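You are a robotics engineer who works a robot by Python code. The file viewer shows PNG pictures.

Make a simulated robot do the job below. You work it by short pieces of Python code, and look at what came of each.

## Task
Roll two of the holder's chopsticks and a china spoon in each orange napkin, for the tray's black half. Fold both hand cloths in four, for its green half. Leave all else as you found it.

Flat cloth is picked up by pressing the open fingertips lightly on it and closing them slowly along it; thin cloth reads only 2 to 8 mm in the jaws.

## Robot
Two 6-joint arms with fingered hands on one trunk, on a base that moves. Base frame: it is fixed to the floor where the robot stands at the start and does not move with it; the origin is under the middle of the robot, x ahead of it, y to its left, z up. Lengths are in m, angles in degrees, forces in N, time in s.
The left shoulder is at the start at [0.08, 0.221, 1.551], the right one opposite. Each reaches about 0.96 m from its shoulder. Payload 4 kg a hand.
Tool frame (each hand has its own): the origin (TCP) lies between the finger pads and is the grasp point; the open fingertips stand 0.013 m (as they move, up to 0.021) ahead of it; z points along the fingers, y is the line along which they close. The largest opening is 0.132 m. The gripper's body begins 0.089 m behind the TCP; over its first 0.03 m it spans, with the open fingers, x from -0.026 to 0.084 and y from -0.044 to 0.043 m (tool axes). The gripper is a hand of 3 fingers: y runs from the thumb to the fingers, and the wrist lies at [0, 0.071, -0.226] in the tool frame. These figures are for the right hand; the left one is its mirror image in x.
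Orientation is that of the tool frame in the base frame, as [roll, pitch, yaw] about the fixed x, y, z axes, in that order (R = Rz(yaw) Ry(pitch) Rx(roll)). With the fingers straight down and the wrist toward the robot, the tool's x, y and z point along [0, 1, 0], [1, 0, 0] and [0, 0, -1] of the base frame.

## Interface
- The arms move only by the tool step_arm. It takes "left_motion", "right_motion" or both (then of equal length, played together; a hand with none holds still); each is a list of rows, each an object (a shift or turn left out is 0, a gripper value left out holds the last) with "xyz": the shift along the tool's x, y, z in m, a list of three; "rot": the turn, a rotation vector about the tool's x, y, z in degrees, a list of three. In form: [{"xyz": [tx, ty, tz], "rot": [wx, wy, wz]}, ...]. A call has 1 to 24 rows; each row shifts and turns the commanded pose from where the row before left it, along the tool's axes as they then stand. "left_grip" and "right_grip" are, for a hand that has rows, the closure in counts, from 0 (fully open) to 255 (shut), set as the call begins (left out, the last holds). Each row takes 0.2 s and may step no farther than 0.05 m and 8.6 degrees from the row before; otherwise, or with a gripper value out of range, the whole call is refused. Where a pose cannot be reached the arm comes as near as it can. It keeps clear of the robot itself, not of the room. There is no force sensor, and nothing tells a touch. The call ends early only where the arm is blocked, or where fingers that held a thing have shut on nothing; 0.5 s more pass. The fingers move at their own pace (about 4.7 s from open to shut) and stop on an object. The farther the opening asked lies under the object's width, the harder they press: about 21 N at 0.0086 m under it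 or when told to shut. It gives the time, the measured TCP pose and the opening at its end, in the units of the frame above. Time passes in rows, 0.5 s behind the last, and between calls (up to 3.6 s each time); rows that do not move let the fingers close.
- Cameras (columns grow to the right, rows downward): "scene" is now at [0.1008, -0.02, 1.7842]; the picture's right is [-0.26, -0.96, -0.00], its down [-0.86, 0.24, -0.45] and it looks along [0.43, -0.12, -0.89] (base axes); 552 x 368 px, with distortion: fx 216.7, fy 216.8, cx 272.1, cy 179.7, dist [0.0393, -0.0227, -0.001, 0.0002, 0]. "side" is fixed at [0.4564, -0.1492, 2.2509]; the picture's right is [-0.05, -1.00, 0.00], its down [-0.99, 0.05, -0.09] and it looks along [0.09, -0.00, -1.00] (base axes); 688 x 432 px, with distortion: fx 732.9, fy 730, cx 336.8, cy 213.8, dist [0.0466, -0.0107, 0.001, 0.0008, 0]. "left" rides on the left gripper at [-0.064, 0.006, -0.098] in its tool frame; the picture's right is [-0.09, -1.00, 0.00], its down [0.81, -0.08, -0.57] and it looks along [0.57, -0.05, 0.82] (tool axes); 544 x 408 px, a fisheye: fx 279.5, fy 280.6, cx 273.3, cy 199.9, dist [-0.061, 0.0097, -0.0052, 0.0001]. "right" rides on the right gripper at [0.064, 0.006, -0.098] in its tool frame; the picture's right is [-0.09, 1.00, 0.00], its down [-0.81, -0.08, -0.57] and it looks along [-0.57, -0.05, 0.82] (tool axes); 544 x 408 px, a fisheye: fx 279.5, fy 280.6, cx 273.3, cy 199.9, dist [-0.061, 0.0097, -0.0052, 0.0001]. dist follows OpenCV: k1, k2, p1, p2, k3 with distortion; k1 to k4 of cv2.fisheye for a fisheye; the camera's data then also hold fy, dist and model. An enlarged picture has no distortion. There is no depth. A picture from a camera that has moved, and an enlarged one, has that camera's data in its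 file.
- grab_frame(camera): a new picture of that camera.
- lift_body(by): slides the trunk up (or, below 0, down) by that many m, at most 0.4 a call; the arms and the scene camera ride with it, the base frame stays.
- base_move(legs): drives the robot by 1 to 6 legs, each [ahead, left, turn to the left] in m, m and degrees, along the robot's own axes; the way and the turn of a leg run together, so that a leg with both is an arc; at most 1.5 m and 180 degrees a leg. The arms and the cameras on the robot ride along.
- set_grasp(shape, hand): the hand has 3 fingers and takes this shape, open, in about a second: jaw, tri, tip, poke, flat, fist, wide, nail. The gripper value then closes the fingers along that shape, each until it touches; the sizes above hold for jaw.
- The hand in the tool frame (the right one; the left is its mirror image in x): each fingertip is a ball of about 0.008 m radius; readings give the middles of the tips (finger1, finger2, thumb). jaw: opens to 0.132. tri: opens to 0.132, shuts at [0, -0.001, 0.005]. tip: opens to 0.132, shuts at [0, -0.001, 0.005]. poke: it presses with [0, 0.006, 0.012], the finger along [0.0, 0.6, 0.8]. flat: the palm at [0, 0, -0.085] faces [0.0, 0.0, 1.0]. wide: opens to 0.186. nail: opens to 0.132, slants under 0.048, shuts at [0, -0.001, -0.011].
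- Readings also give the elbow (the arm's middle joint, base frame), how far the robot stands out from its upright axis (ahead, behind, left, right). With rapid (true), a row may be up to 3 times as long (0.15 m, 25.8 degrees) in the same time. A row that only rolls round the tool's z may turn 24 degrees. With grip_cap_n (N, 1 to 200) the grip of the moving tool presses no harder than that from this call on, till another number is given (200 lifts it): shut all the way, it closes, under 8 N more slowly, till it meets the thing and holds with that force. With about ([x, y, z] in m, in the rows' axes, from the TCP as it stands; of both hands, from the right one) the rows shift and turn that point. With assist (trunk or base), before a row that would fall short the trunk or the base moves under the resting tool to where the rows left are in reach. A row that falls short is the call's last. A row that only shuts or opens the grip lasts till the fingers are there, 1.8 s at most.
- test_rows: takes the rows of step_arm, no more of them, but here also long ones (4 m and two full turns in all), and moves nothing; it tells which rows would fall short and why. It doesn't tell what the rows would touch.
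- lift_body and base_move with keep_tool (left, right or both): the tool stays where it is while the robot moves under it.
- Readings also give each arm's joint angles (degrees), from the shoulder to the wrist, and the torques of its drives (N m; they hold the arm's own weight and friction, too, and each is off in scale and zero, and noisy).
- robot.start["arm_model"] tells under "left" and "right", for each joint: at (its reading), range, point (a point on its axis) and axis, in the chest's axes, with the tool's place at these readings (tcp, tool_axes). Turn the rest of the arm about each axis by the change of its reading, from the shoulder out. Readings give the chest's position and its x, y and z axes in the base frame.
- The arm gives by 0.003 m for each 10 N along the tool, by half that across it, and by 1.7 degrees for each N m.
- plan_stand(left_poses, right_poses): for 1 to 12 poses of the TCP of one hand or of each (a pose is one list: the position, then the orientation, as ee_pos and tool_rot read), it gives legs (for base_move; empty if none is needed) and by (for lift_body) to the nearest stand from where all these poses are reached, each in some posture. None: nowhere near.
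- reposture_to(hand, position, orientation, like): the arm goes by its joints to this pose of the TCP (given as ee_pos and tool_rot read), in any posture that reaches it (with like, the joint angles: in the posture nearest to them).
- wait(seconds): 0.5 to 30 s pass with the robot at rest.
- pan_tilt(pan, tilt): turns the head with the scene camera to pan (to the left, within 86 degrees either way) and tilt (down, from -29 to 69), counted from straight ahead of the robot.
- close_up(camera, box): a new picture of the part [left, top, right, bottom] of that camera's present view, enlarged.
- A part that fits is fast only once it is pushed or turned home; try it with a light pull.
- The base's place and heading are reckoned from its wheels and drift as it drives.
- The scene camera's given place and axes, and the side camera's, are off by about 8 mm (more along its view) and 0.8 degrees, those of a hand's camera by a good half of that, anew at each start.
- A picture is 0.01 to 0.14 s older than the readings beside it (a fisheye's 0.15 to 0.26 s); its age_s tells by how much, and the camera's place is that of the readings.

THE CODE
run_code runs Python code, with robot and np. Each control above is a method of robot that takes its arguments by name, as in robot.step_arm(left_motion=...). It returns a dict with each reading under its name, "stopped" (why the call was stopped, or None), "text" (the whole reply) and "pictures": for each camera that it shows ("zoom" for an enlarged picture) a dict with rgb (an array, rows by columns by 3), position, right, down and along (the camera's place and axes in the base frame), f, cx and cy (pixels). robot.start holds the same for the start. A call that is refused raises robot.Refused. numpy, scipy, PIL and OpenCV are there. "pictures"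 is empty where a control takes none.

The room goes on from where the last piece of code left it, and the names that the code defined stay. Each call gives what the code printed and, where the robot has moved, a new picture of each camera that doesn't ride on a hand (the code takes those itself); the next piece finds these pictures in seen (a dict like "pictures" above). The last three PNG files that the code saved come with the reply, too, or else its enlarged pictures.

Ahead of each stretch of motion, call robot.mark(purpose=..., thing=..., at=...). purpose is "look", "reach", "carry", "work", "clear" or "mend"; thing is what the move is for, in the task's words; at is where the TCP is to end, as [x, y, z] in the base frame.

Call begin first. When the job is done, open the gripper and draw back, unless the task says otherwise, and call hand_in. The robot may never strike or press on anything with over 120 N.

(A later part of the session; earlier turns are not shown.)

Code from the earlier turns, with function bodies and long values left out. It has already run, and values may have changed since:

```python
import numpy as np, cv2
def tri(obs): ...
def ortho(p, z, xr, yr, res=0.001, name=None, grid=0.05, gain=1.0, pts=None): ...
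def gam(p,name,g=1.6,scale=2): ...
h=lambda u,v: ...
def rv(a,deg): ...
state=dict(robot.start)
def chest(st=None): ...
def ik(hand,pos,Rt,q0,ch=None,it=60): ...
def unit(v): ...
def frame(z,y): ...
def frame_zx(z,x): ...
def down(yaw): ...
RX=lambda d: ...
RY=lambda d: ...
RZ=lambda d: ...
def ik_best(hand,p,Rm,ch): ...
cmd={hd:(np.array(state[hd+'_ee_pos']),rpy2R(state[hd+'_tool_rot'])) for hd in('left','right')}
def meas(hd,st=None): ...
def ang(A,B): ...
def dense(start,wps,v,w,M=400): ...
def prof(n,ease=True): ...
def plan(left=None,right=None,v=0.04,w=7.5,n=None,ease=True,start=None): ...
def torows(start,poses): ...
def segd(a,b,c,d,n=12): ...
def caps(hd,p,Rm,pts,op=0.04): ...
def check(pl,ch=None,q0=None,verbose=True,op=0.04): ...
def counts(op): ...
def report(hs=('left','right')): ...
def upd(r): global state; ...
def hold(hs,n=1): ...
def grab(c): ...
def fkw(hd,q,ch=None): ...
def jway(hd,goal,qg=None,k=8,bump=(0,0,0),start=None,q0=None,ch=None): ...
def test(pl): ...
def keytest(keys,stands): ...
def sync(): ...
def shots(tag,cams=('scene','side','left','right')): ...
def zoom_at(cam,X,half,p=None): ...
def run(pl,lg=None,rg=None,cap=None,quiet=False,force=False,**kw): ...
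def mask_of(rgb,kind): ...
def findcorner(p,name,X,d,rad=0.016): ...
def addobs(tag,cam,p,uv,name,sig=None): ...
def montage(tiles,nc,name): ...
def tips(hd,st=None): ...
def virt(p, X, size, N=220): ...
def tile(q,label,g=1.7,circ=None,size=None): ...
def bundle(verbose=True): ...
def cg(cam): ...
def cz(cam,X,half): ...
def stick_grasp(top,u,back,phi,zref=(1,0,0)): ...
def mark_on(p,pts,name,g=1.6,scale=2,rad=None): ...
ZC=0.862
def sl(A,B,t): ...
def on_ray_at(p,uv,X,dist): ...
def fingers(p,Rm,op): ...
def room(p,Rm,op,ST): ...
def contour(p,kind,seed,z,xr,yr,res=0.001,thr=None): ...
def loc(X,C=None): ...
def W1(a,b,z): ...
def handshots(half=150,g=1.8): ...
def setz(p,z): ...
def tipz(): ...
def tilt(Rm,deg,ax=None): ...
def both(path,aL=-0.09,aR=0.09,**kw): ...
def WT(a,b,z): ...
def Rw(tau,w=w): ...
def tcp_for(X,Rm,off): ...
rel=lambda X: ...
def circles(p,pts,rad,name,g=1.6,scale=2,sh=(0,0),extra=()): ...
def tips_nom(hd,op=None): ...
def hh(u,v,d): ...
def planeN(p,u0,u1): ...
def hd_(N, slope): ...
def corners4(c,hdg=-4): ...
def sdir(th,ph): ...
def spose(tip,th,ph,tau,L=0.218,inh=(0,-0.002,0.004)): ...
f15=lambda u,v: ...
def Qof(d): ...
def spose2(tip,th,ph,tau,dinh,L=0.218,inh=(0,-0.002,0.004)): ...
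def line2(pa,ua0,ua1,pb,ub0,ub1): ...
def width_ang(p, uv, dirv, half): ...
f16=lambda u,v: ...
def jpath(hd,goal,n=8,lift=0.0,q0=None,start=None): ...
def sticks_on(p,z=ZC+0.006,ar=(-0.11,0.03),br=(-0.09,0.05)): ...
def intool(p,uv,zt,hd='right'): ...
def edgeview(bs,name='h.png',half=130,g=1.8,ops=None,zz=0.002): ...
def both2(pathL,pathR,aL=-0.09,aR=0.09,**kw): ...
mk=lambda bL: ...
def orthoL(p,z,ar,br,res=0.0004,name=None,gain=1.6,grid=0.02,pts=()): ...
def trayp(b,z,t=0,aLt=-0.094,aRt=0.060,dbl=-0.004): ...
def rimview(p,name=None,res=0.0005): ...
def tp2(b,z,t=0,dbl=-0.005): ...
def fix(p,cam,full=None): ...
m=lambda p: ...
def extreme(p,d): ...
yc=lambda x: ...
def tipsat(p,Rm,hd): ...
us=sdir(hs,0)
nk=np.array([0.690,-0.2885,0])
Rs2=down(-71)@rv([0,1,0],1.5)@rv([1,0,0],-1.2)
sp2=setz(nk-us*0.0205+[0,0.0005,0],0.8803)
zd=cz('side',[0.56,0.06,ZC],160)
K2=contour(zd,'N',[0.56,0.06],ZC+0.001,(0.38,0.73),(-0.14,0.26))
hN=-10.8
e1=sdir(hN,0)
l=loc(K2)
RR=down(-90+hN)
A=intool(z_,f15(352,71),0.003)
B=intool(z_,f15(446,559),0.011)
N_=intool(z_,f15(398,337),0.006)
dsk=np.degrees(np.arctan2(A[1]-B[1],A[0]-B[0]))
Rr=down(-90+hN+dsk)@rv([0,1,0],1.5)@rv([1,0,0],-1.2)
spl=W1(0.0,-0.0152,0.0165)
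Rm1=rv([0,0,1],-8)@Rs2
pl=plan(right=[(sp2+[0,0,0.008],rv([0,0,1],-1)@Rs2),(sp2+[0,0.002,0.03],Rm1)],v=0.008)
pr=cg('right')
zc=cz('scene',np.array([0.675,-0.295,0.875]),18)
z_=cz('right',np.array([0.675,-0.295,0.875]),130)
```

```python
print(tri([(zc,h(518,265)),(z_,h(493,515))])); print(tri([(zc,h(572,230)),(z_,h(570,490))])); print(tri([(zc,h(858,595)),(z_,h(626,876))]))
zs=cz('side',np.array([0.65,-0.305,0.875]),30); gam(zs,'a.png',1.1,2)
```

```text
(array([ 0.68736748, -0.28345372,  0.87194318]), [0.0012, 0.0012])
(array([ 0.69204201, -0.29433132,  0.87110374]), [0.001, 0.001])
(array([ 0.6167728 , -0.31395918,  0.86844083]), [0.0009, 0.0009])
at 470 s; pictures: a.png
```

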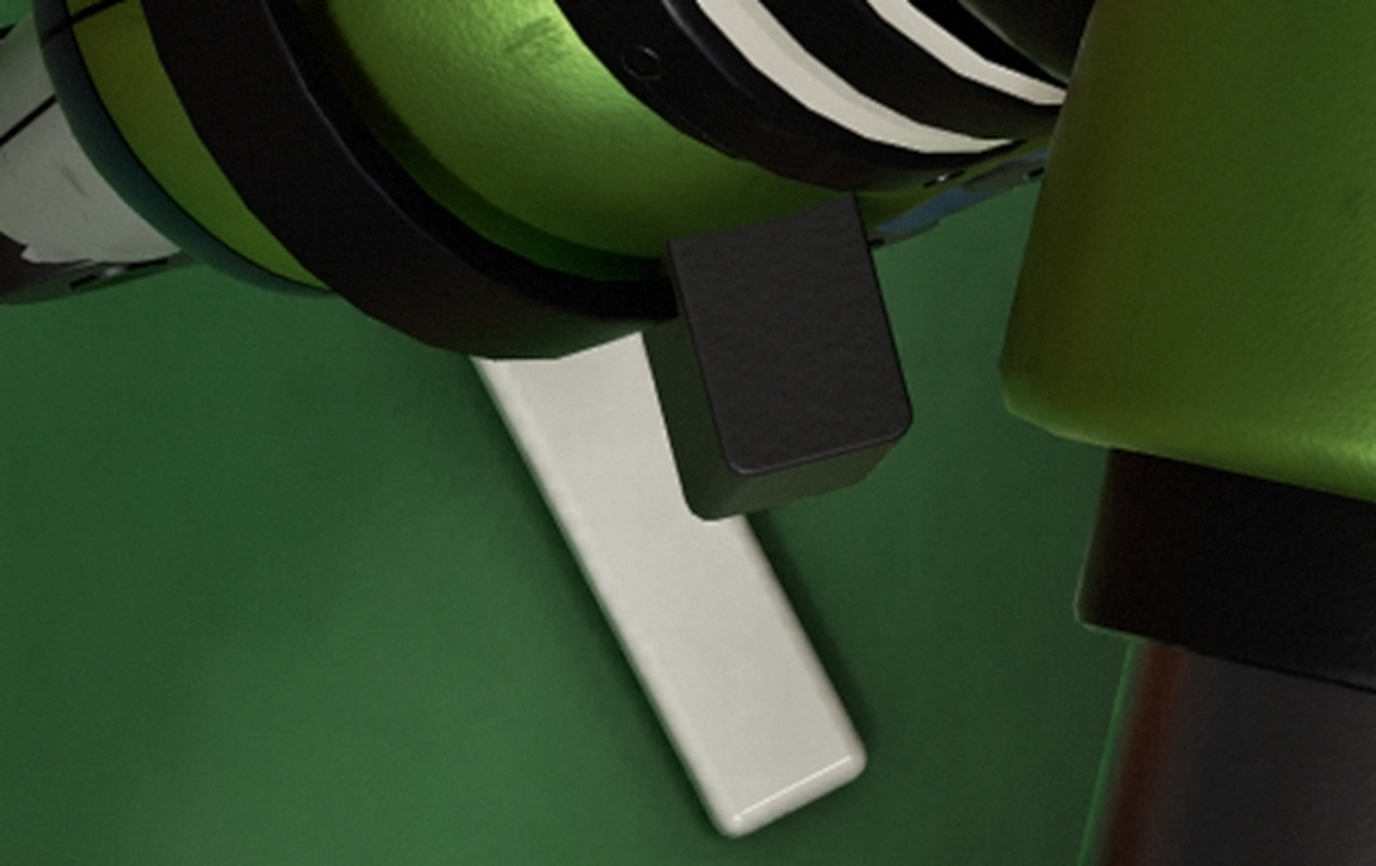

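```python
sync(); nk=np.array([0.6905,-0.2885,0]); us=sdir(24.5,0)
Rs2=down(-72)@rv([0,1,0],-0.8)@rv([1,0,0],-1.2); sp2=setz(nk-us*0.0175,0.8775)
robot.mark(purpose='mend',thing='china spoon\'s handle, pinched lower',at=sp2.round(3).tolist())
pl=plan(right=[(sp2+[0,0,0.016],Rs2)],n=4); check(pl,op=0.03); run(pl,rg=counts(0.028),quiet=True)
pl=plan(right=[(sp2+[0,0,0.005],Rs2),(sp2,Rs2)],v=0.006); check(pl,op=0.03)
run(pl); print(tipz()[1])
z_=cz('right',sp2,170); mark_on(z_,list(tips('right')),'b.png',g=1.2,scale=1.5)
```

```text
right 4 rows; ik err 0.0000 0.0 qmin [  15.   34.   56.   34. -113.   65.] qmax [  16.   37.   63.   37. -113.   71.] end [  15.   37.   56.   34. -113.   65.] dq 2.0
   near: {}
right 3 rows; ik err 0.0000 0.0 qmin [  15.   37.   53.   34. -112.   64.] qmax [  15.   37.   55.   34. -111.   65.] end [  15.   37.   53.   34. -111.   64.] dq 1.0
   near: {}
right at [ 0.6746 -0.2957  0.8777] err mm [0.  0.1 0.2] deg 0.34 open 0.0295 q [  15.   36.   55.   34. -112.   64.] tau [-1.410e+00  2.918e+01  1.046e+01  4.700e-01 -5.300e-01 -2.000e-02]
t 472.7 chest [0.0442, 0.0188, 1.4162] stopped None
[0.865, 0.8656, 0.865]
at 473 s; pictures: scene, side, b.png
```

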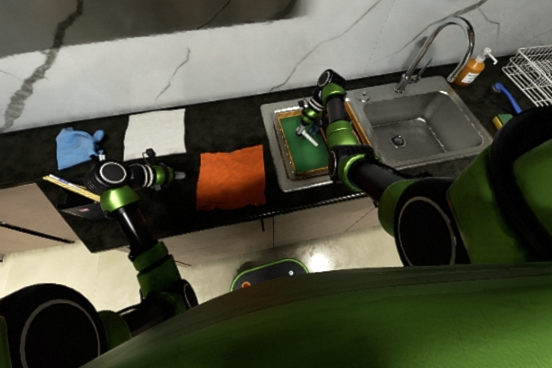

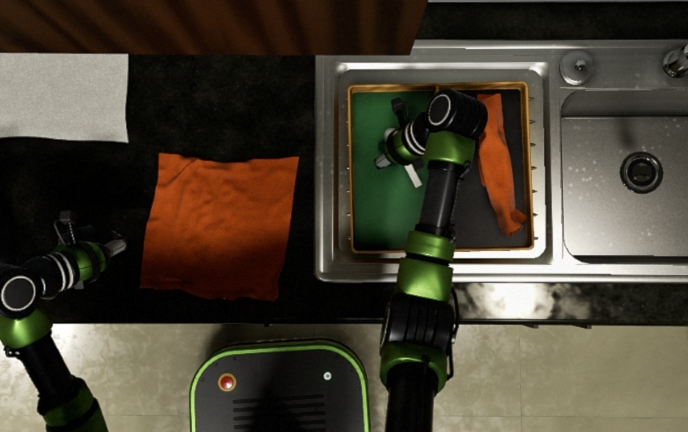

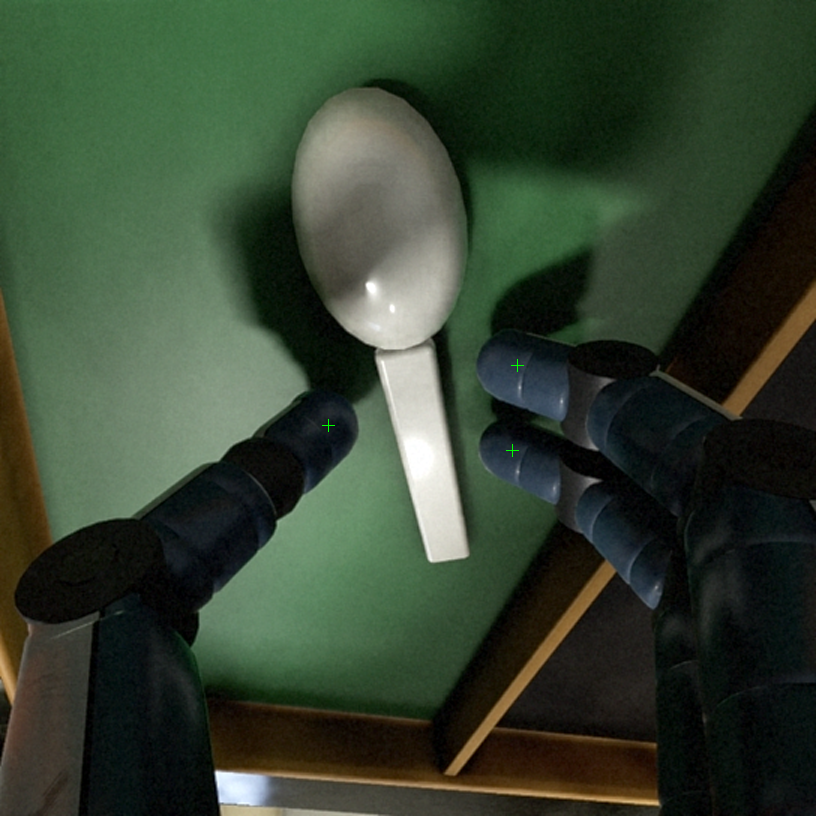

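```python
sp2=setz(sp2,0.8762)
pl={'right':[(sp2,Rs2)]*6}
run(pl,rg=255,cap=10); print(tipz()[1],state['right_fingertips'])
z_=cz('right',sp2,170); mark_on(z_,list(tips('right')),'b.png',g=1.2,scale=1.5)
```

```text
right at [ 0.6748 -0.2954  0.8772] err mm [0.2 0.4 1. ] deg 0.24 open 0.0112 q [  15.   37.   54.   34. -112.   64.] tau [-1.45 26.65  9.24  0.15 -0.3  -0.03]
t 474.3 chest [0.0436, 0.0192, 1.4162] stopped None
[0.8637, 0.864, 0.8657] [[0.0127, 0.0101, 0.0055], [-0.0116, 0.0123, 0.0056], [0.0007, -0.0146, 0.0032]]
at 474 s; pictures: scene, side, b.png
```

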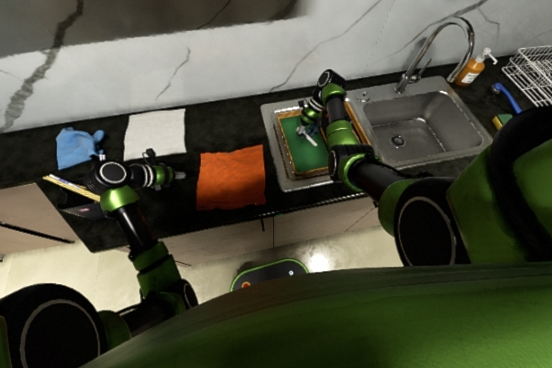

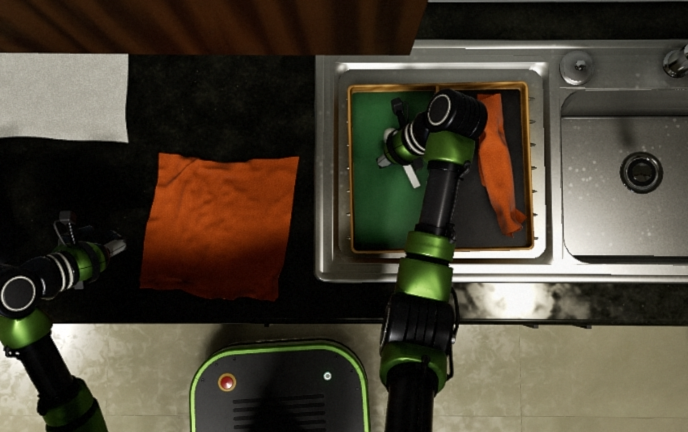

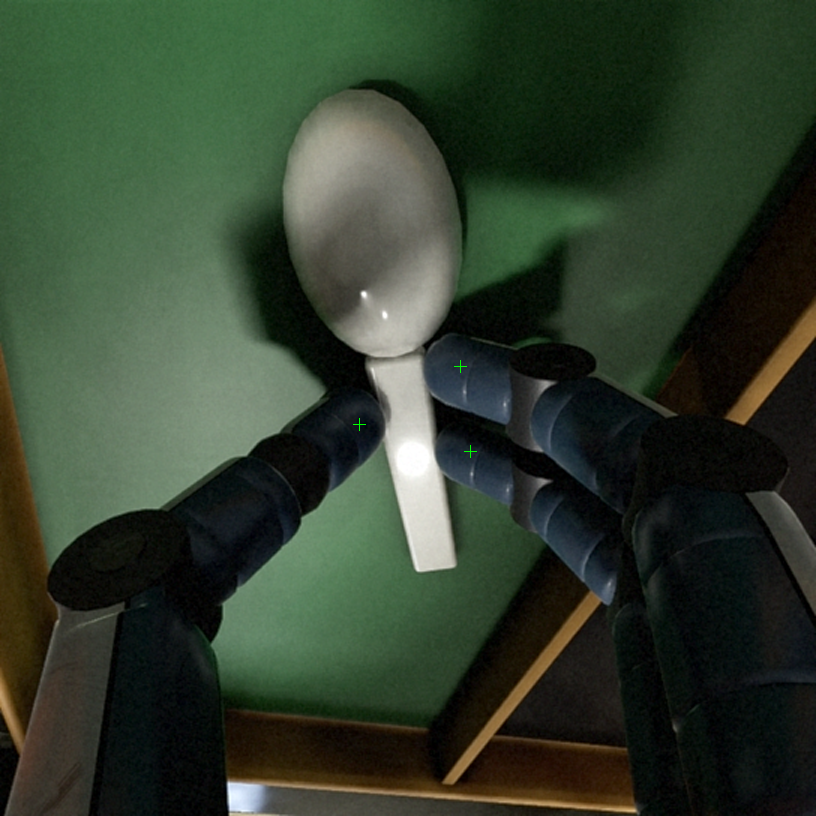

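```python
A=intool(z_,f15(358,89),0.001); B=intool(z_,f15(436,569),0.008); N_=intool(z_,f15(396,357),0.003); print(A,N_,B)
dsk=np.degrees(np.arctan2(A[1]-B[1],A[0]-B[0])); print('skew',dsk)
Rr=down(-90+hN+dsk)@rv([0,1,0],-0.8)@rv([1,0,0],-1.2); spl=W1(-0.002,-0.0140,0.0145)
print('spoon ends',loc(spl+Rr@A),loc(spl+Rr@B))
robot.mark(purpose='carry',thing='china spoon to the second napkin',at=spl.round(3).tolist())
Rm1=rv([0,0,1],-8)@Rs2
pl=plan(right=[(sp2+[0,0,0.008],rv([0,0,1],-1)@Rs2),(sp2+[0,0.002,0.03],Rm1)],v=0.008); check(pl,op=0.01)
run(pl); print(state['right_fingertips'])
z_=cz('right',cmd['right'][0],170); mark_on(z_,list(tips('right')),'b.png',g=1.2,scale=1.5)
```

```text
[ 0.06621438 -0.00555484  0.001     ] [ 0.01757657 -0.00407654  0.003     ] [-0.0586005   0.00123854  0.008     ]
skew -3.1153983803924032
spoon ends [ 0.0643952  -0.01207287] [-0.06069574 -0.01221322]
right 4 rows; ik err 0.0000 0.0 qmin [  15.   35.   54.   34. -112.   65.] qmax [  16.   37.   61.   37. -111.   74.] end [  16.   35.   61.   37. -111.   74.] dq 3.0
   near: {}
right at [ 0.675  -0.2937  0.9059] err mm [ 0.4  0.1 -0.3] deg 0.14 open 0.0112 q [  16.   34.   63.   37. -112.   75.] tau [-1.43 28.13 10.89  0.74 -0.49  0.04]
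t 475.6 chest [0.0441, 0.0188, 1.4162] stopped None
[[0.0127, 0.0101, 0.0055], [-0.0121, 0.0111, 0.0056], [0.0007, -0.0146, 0.0032]]
at 476 s; pictures: scene, side, b.png
```

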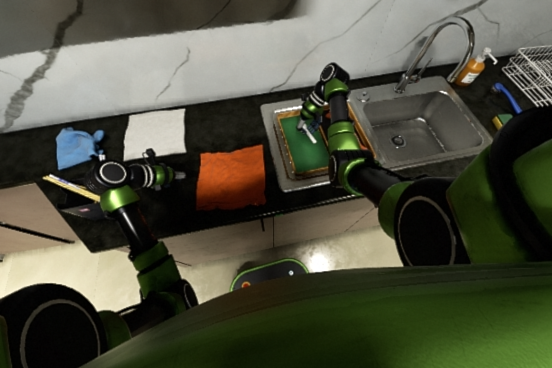

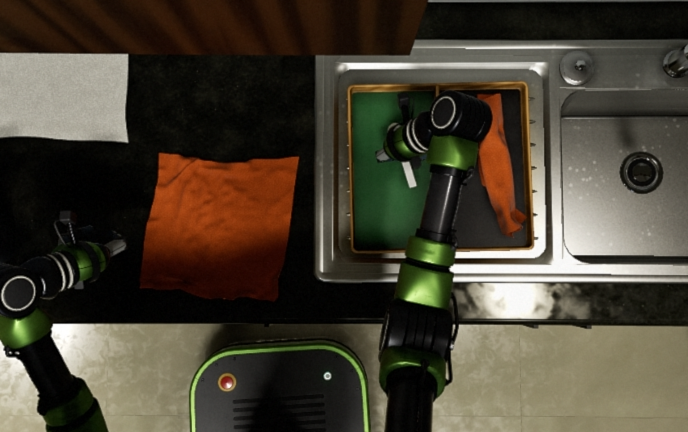

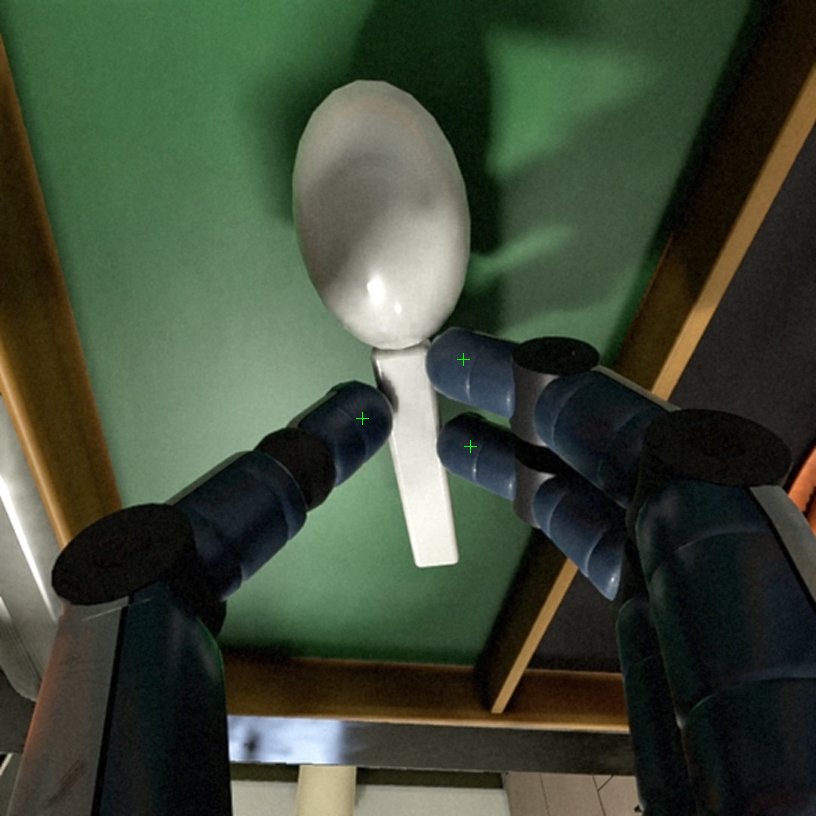

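```python
spl=W1(-0.002,-0.0148,0.0142)
p0=cmd['right'][0]
pl=plan(right=[(p0+[-0.008,0.03,0.018],sl(Rm1,Rr,0.15)),([0.62,-0.15,0.935],sl(Rm1,Rr,0.55)),(spl+[0.005,-0.03,0.045],Rr),(spl+[0,0,0.016],Rr)],v=0.033)
pl2=dict(pl); pl2['left']=[cmd['left']]*len(pl['right']); check(pl2,op=0.012)
run(pl,quiet=True); print(state['right_opening'])
run(plan(right=[(spl,Rr)],v=0.007)); print(tipz()[1])
z_=cz('right',spl,190); mark_on(z_,[W1(a,-0.013,0.005) for a in(-0.06,0.06)]+[W1(a,-0.042,0.005) for a in(-0.06,0,0.06)],'b.png',g=1.4,scale=1.5)
```

```text
right 14 rows; ik err 0.0000 0.0 qmin [ -23.   14.   65.   31. -112.   78.] qmax [ 15.  34.  98.  41. -82. 130.] end [-23.  14.  92.  31. -82. 130.] dq 6.0
   near: {}
left 14 rows; ik err 0.0000 0.0 qmin [  13.    0.  119.   45. -104.   86.] qmax [  13.    0.  119.   45. -104.   86.] end [  13.    0.  119.   45. -104.   86.] dq 0.0
   near: {}
   arm-arm 0.117 ('thumb', 'palm', 13)
NOTE ['stopped in row 11 (right hand): the held thing left the tool; the commanded pose is now the measured one']
STOPPED stopped in row 11 (right hand): the held thing left the tool; the commanded pose is now the measured one
right at [ 0.5745 -0.0143  0.9261] err mm [ 13.2 -62.1  33.9] deg 2.43 open 0.0 q [-15.  14.  98.  34. -92. 125.] tau [-1.05 19.02 11.52  0.58 -0.15  0.04]
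t 478.2 chest [0.0435, 0.0198, 1.4162] stopped stopped in row 11 (right hand): the held thing left the tool; the commanded pose is now the measured one
Traceback (most recent call last):
  File "code272", line 5, in <module>
    run(pl,quiet=True); print(state['right_opening'])
    ~~~^^^^^^^^^^^^^^^
  File "code17", line 21, in run
    raise RuntimeError('call ended early')
RuntimeError: call ended early
at 478 s; pictures: scene, side
```

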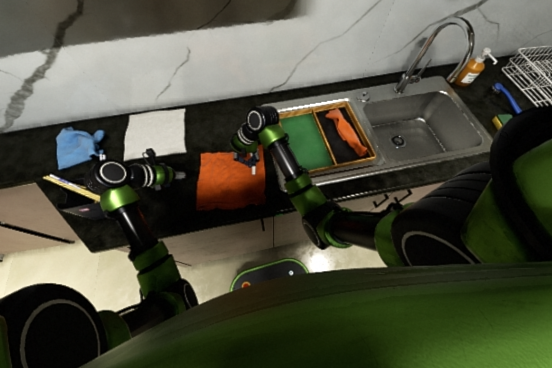

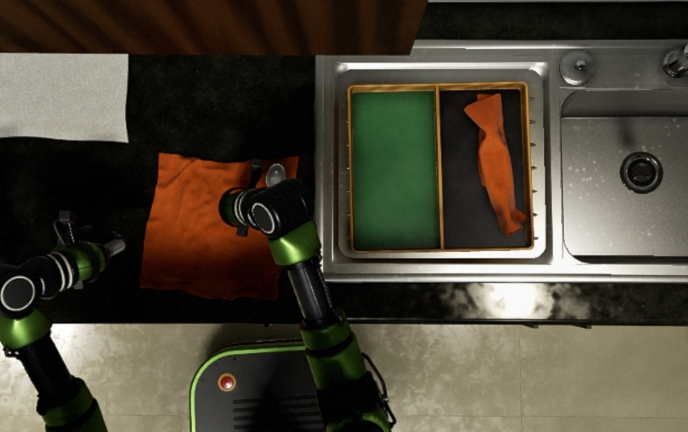

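```python
XS=np.array([0.62,-0.05,0.87])
pr=cg('right'); gam(pr,'a.png',1.4,2)
zc=cz('scene',XS,24); gam(zc,'b.png',1.4,2)
zl=cz('left',XS,60); gam(zl,'c.png',1.5,1.6)
```

```text
at 478 s; pictures: a.png, b.png, c.png
```

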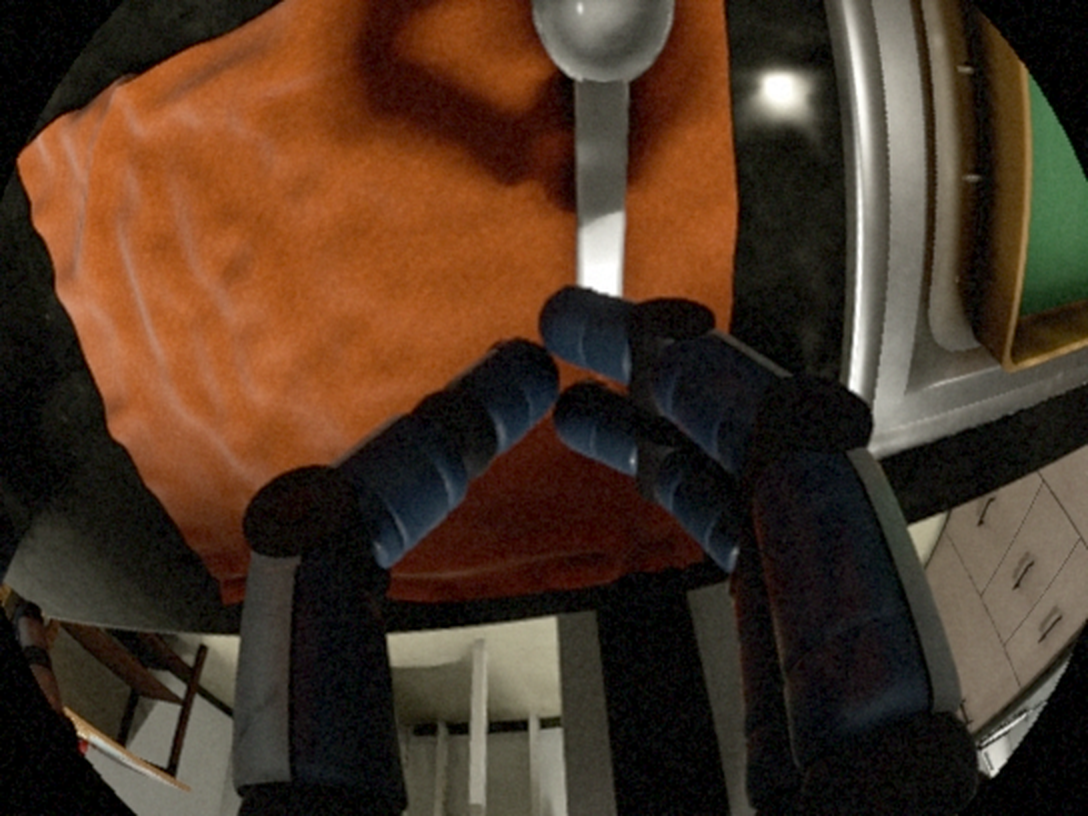

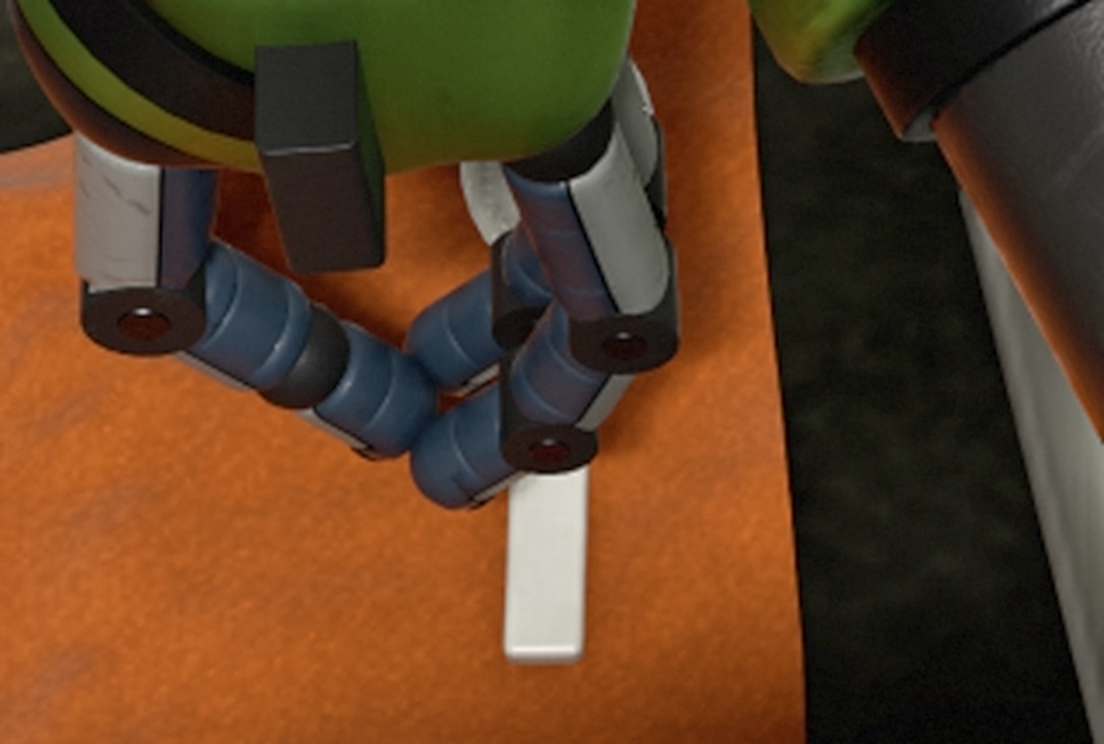

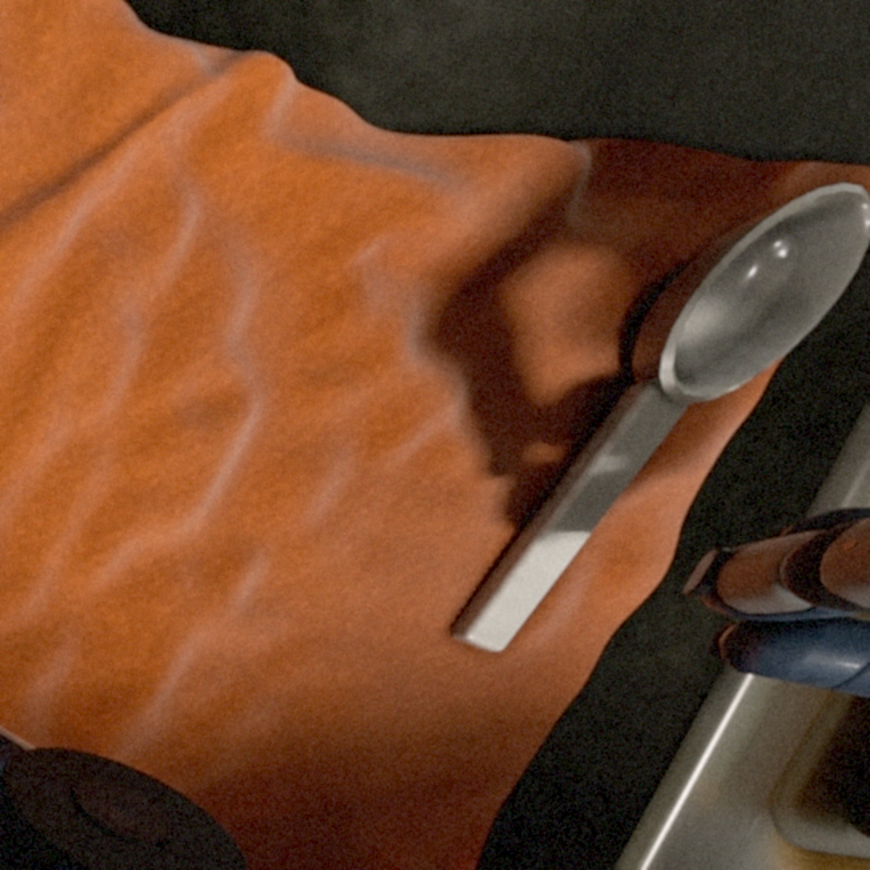

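```python
k16=lambda u,v:((u-0.3)/1.6,(v-0.3)/1.6)
nr,e=tri([(pr,h(628,82)),(zl,k16(688,404))]); print(nr,e)
nl,e=tri([(pr,h(577,82)),(zl,k16(652,387))]); print(nl,e)
er,e=tri([(zc,h(580,653)),(zl,k16(501,650))]); print(er,e)
el,e=tri([(zc,h(508,651)),(zl,k16(466,638))]); print(el,e)
nk=(nr+nl)/2; en=(er+el)/2; us=unit(nk-en); hs=np.degrees(np.arctan2(us[1],us[0])); print(hs,np.degrees(np.arcsin(us[2])),loc(nk),loc(en),np.linalg.norm(nk-en))
```

```text
[ 0.62645541 -0.05054048  0.87051672] [0.0004, 0.0004]
[ 0.62975435 -0.03726283  0.87102631] [0.0005, 0.0005]
[ 0.55316232 -0.03192001  0.86507138] [0.0007, 0.0007]
[ 0.55637722 -0.01960882  0.86510795] [0.0002, 0.0002]
-13.891631539649579 4.301218966086215 [ 0.08084882 -0.09238855] [ 0.0054141 -0.0883142] 0.07575804443099023
at 478 s; pictures: none, as the robot has not moved
```

```python
sync(); us=sdir(hs,0)
Rs2=down(hs-90)@rv([0,1,0],1.0)@rv([1,0,0],-1.8); sp2=setz(nk-us*0.0185,0.8757)
robot.mark(purpose='mend',thing='china spoon, slipped onto the napkin',at=sp2.round(3).tolist())
pl=plan(right=[(sp2+[-0.004,0.003,0.028],Rs2),(sp2+[0,0,0.012],Rs2)],v=0.018); check(pl,op=0.03); run(pl,rg=counts(0.028))
T=tips('right'); print(T.round(4))
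z_=cz('right',sp2,170); mark_on(z_,[setz(t,0.8707) for t in T]+[nk,en],'b.png',g=1.3,scale=1.5)
```

```text
right 4 rows; ik err 0.0000 0.0 qmin [-14.  15.  88.  33. -91. 118.] qmax [-12.  16.  95.  34. -86. 123.] end [-12.  16.  88.  34. -86. 118.] dq 3.0
   near: {}
right at [ 0.6096 -0.0395  0.8879] err mm [-0.5 -0.   0.2] deg 0.18 open 0.0282 q [-12.  16.  89.  33. -86. 119.] tau [-1.710e+00  2.095e+01  1.153e+01  4.900e-01  1.000e-02 -1.000e-02]
t 479.7 chest [0.0436, 0.0198, 1.4162] stopped None
[[ 0.6161 -0.0642  0.8848]
 [ 0.5925 -0.0583  0.8836]
 [ 0.6151 -0.0173  0.8828]]
at 480 s; pictures: scene, side, b.png
```

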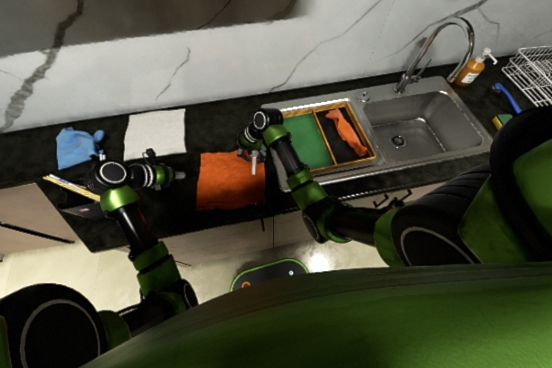

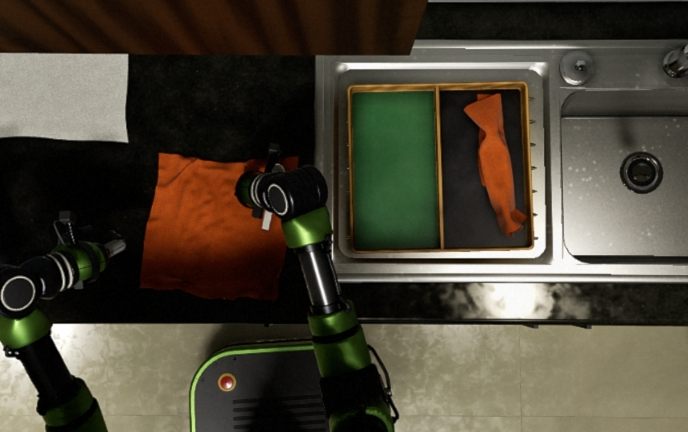

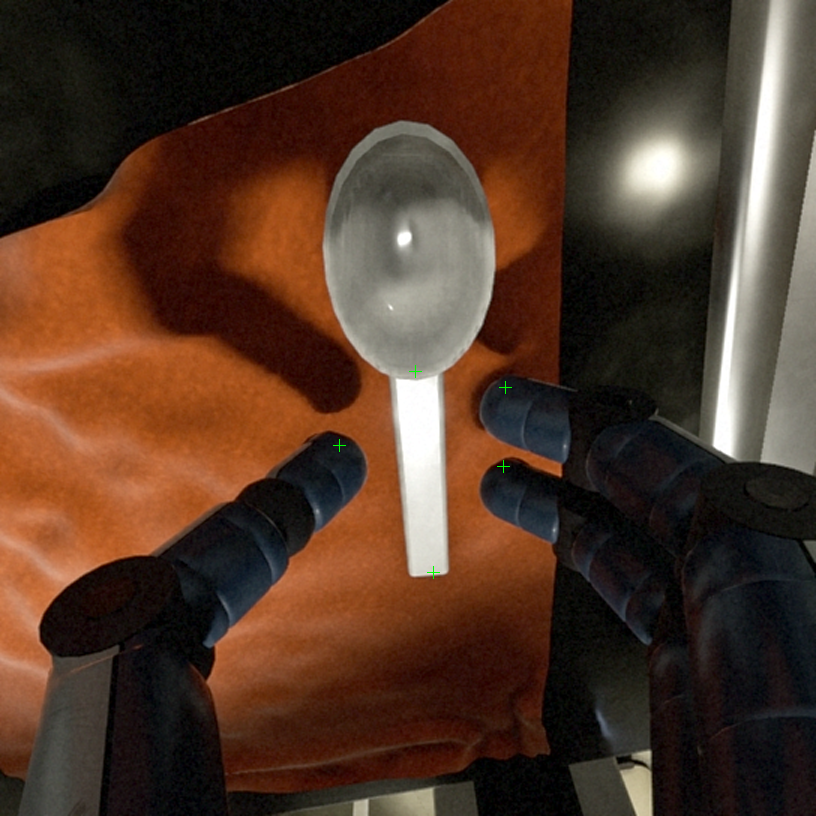

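```python
Rs2=down(hs-90)@rv([0,1,0],-0.5)@rv([1,0,0],-2.0); sp2=setz(sp2+[0.001,0.0008,0],0.8752)
run(plan(right=[(sp2+[0,0,0.004],Rs2),(sp2,Rs2)],v=0.006)); print(tipz()[1])
run(hold(['right']),rg=255,cap=8); print(tipz()[1],state['right_fingertips'])
z_=cz('right',sp2,170); mark_on(z_,list(tips('right')),'b.png',g=1.3,scale=1.5)
gam(cz('left',sp2,35),'c.png',1.5,1.6)
```

```text
right at [ 0.6106 -0.0391  0.876 ] err mm [-0.5 -0.4  0.8] deg 0.10 open 0.0282 q [-12.  16.  86.  34. -85. 118.] tau [-0.92 21.48 10.59  0.69 -0.05 -0.04]
t 480.6 chest [0.0436, 0.0197, 1.4162] stopped None
[0.8647, 0.8641, 0.8629]
right at [ 0.6106 -0.0392  0.8754] err mm [-0.5 -0.5  0.2] deg 0.10 open 0.009 q [-12.  16.  86.  34. -85. 118.] tau [-1.48 20.9  11.41  0.37 -0.22  0.07]
t 482.0 chest [0.0437, 0.0197, 1.4162] stopped None
[0.8621, 0.863, 0.8633] [[0.0119, 0.0145, 0.0057], [-0.0117, 0.0128, 0.005], [0.0004, -0.0133, 0.0036]]
at 482 s; pictures: scene, side, b.png, c.png
```

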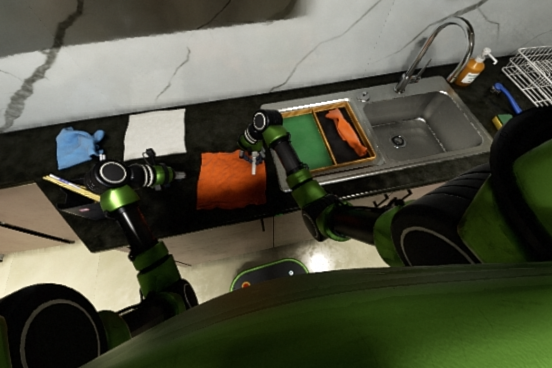

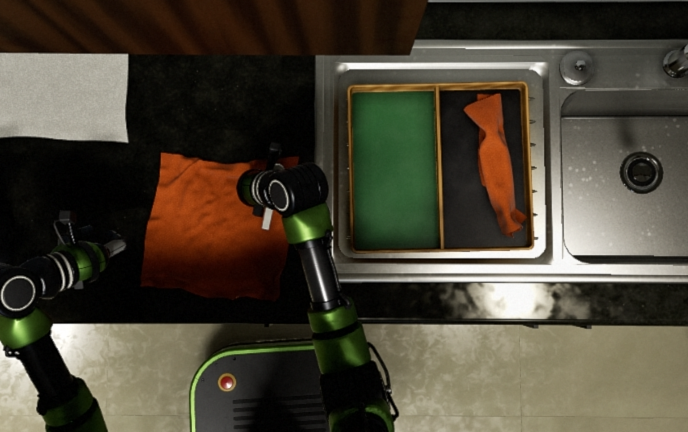

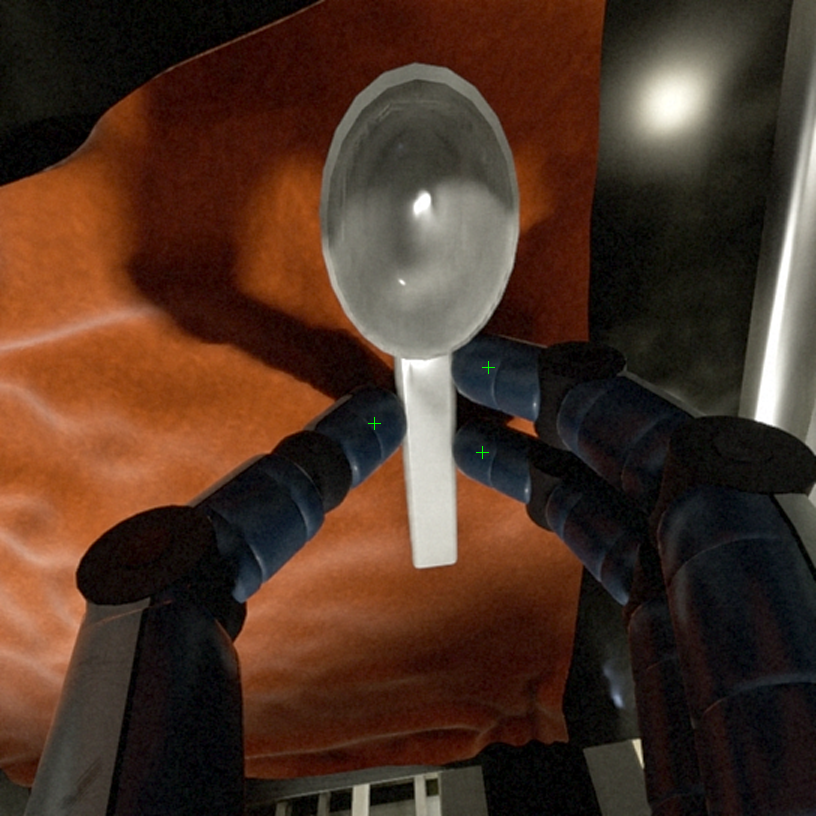

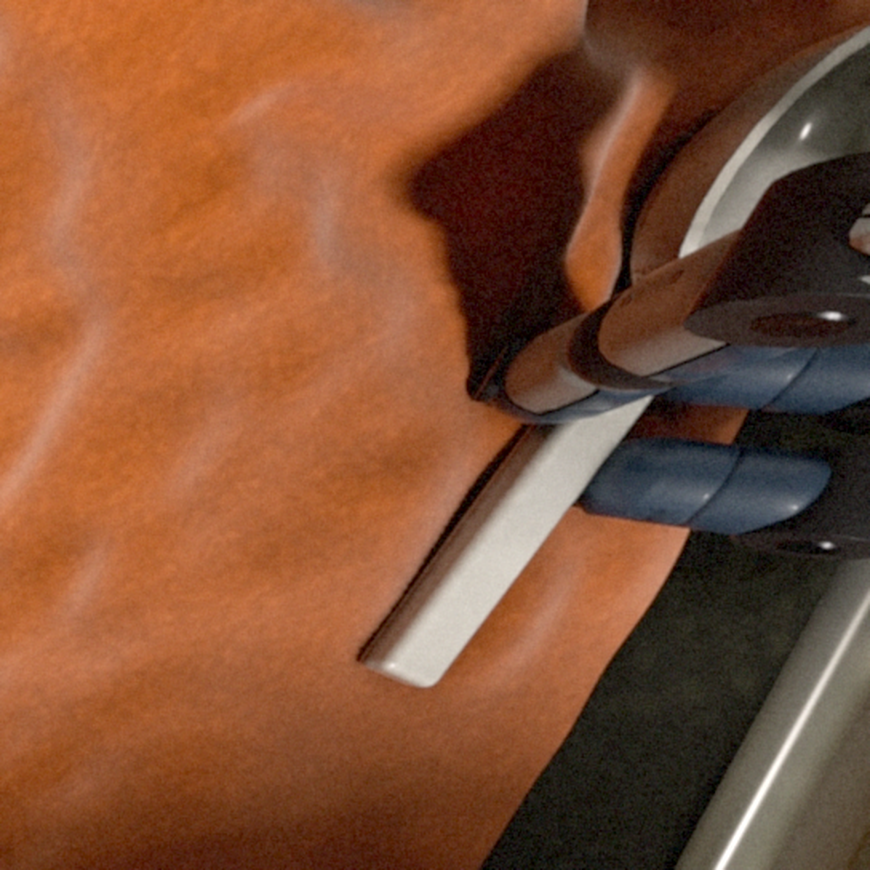

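```python
Rr=rv([0,0,1],hN-hs)@Rs2; spl=W1(-0.002,-0.0170,0.0136)
robot.mark(purpose='carry',thing='china spoon to the second napkin\'s middle',at=spl.round(3).tolist())
run(plan(right=[(sp2+[0,0,0.010],Rs2)],v=0.005),quiet=True); print(state['right_fingertips'])
pl=plan(right=[(sp2+[-0.008,0.012,0.015],Rs2),(spl+[0.006,-0.01,0.014],Rr),(spl+[0,0,0.006],Rr),(spl,Rr)],v=0.015); check(pl,op=0.01)
run(pl); print(tipz()[1],state['right_fingertips'])
z_=cz('right',spl,190); mark_on(z_,[W1(a,-0.017,0.008) for a in(-0.06,0.06)]+[W1(a,-0.046,0.005) for a in(-0.06,0,0.06)],'b.png',g=1.4,scale=1.5)
zd=cz('side',[0.56,0.06,ZC],160); orthoL(zd,0.001,(-0.17,0.17),(-0.17,0.17),res=0.0004,name='a.png',gain=1.8)
```

```text
[[0.0118, 0.0142, 0.0053], [-0.0117, 0.0128, 0.005], [0.0004, -0.0133, 0.0036]]
right 10 rows; ik err 0.0000 0.0 qmin [-23.  14.  87.  31. -86. 120.] qmax [-12.  17.  91.  34. -82. 126.] end [-23.  14.  89.  32. -82. 125.] dq 2.0
   near: {}
right at [0.5603 0.0453 0.8757] err mm [-0.5 -0.4  0.1] deg 0.28 open 0.0087 q [-23.  13.  90.  32. -82. 126.] tau [-1.38 19.47 11.48  0.51 -0.04  0.06]
t 485.3 chest [0.0434, 0.02, 1.4162] stopped None
[0.8627, 0.8632, 0.8637] [[0.0118, 0.0142, 0.0053], [-0.0117, 0.0128, 0.005], [0.0004, -0.0133, 0.0036]]
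at 485 s; pictures: scene, side, b.png, a.png
```

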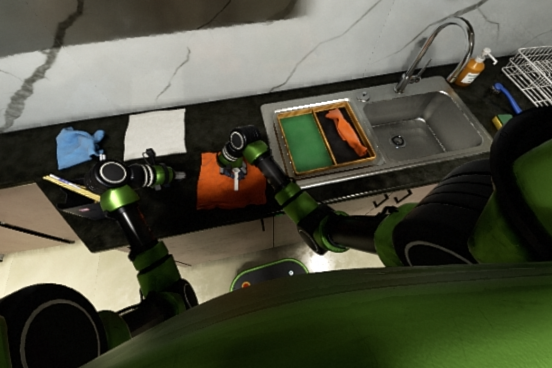

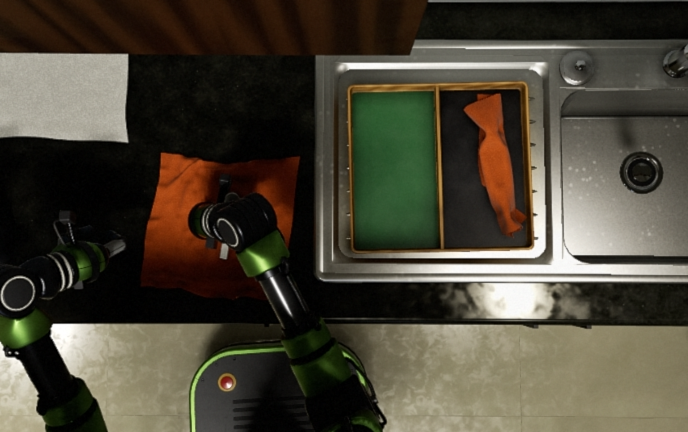

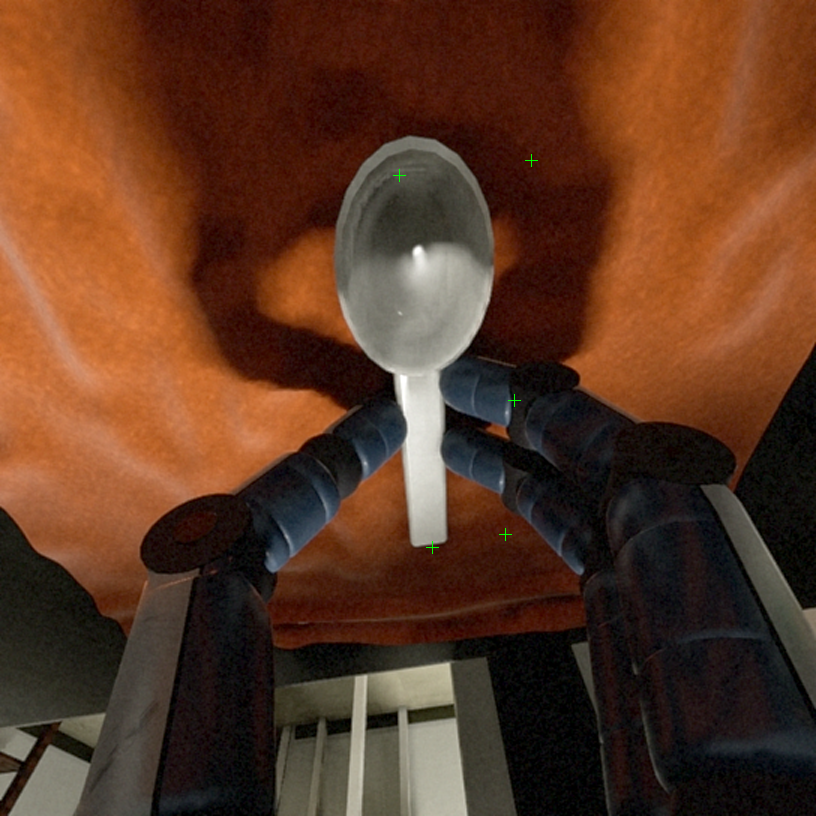

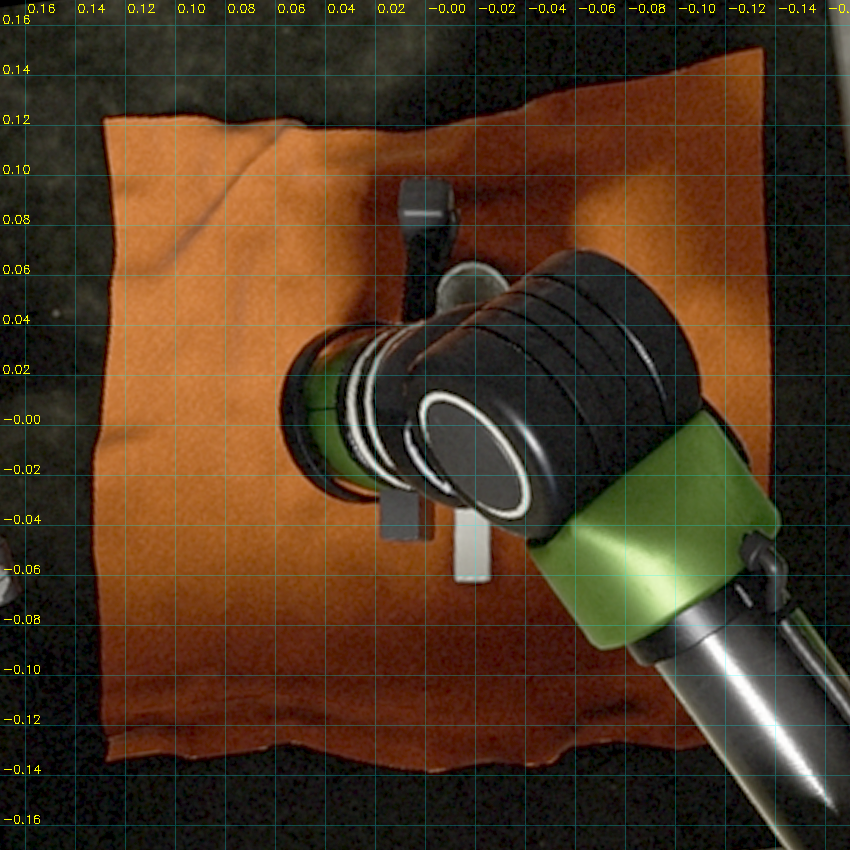

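```python
robot.mark(purpose='clear',thing='china spoon on the second napkin',at=[0.56,-0.17,0.93])
run(plan(right=[(spl-e1*0.004+[0,0,0.001],Rr)],n=3,ease=False),rg=counts(0.027),quiet=True)
pl=plan(right=[(spl-e1*0.009+[0,0,0.032],Rr),([0.555,-0.06,0.925],RR),([0.56,-0.175,0.925],RR)],v=0.035); check(pl,op=0.03); run(pl)
XH=np.array([0.595,0.45,1.02])
zs=cz('side',XH,60); zc=cz('scene',XH,40); zl=cz('right',XH,35)
gam(zs,'a.png',1.7,2); gam(zc,'b.png',1.7,2); gam(zl,'c.png',1.7,1.6)
```

```text
right 10 rows; ik err 0.0000 0.0 qmin [ -23.    9.   92.   31. -104.  109.] qmax [  6.  13. 104.  41. -84. 128.] end [   6.   10.  103.   41. -104.  109.] dq 4.0
   near: {}
right at [ 0.5597 -0.176   0.9251] err mm [-0.3 -1.   0.1] deg 0.00 open 0.0282 q [   6.    9.  104.   42. -104.  109.] tau [-1.81 18.27 10.18  0.49 -0.29  0.  ]
t 488.7 chest [0.0433, 0.0191, 1.4162] stopped None
at 489 s; pictures: scene, side, a.png, b.png, c.png
```

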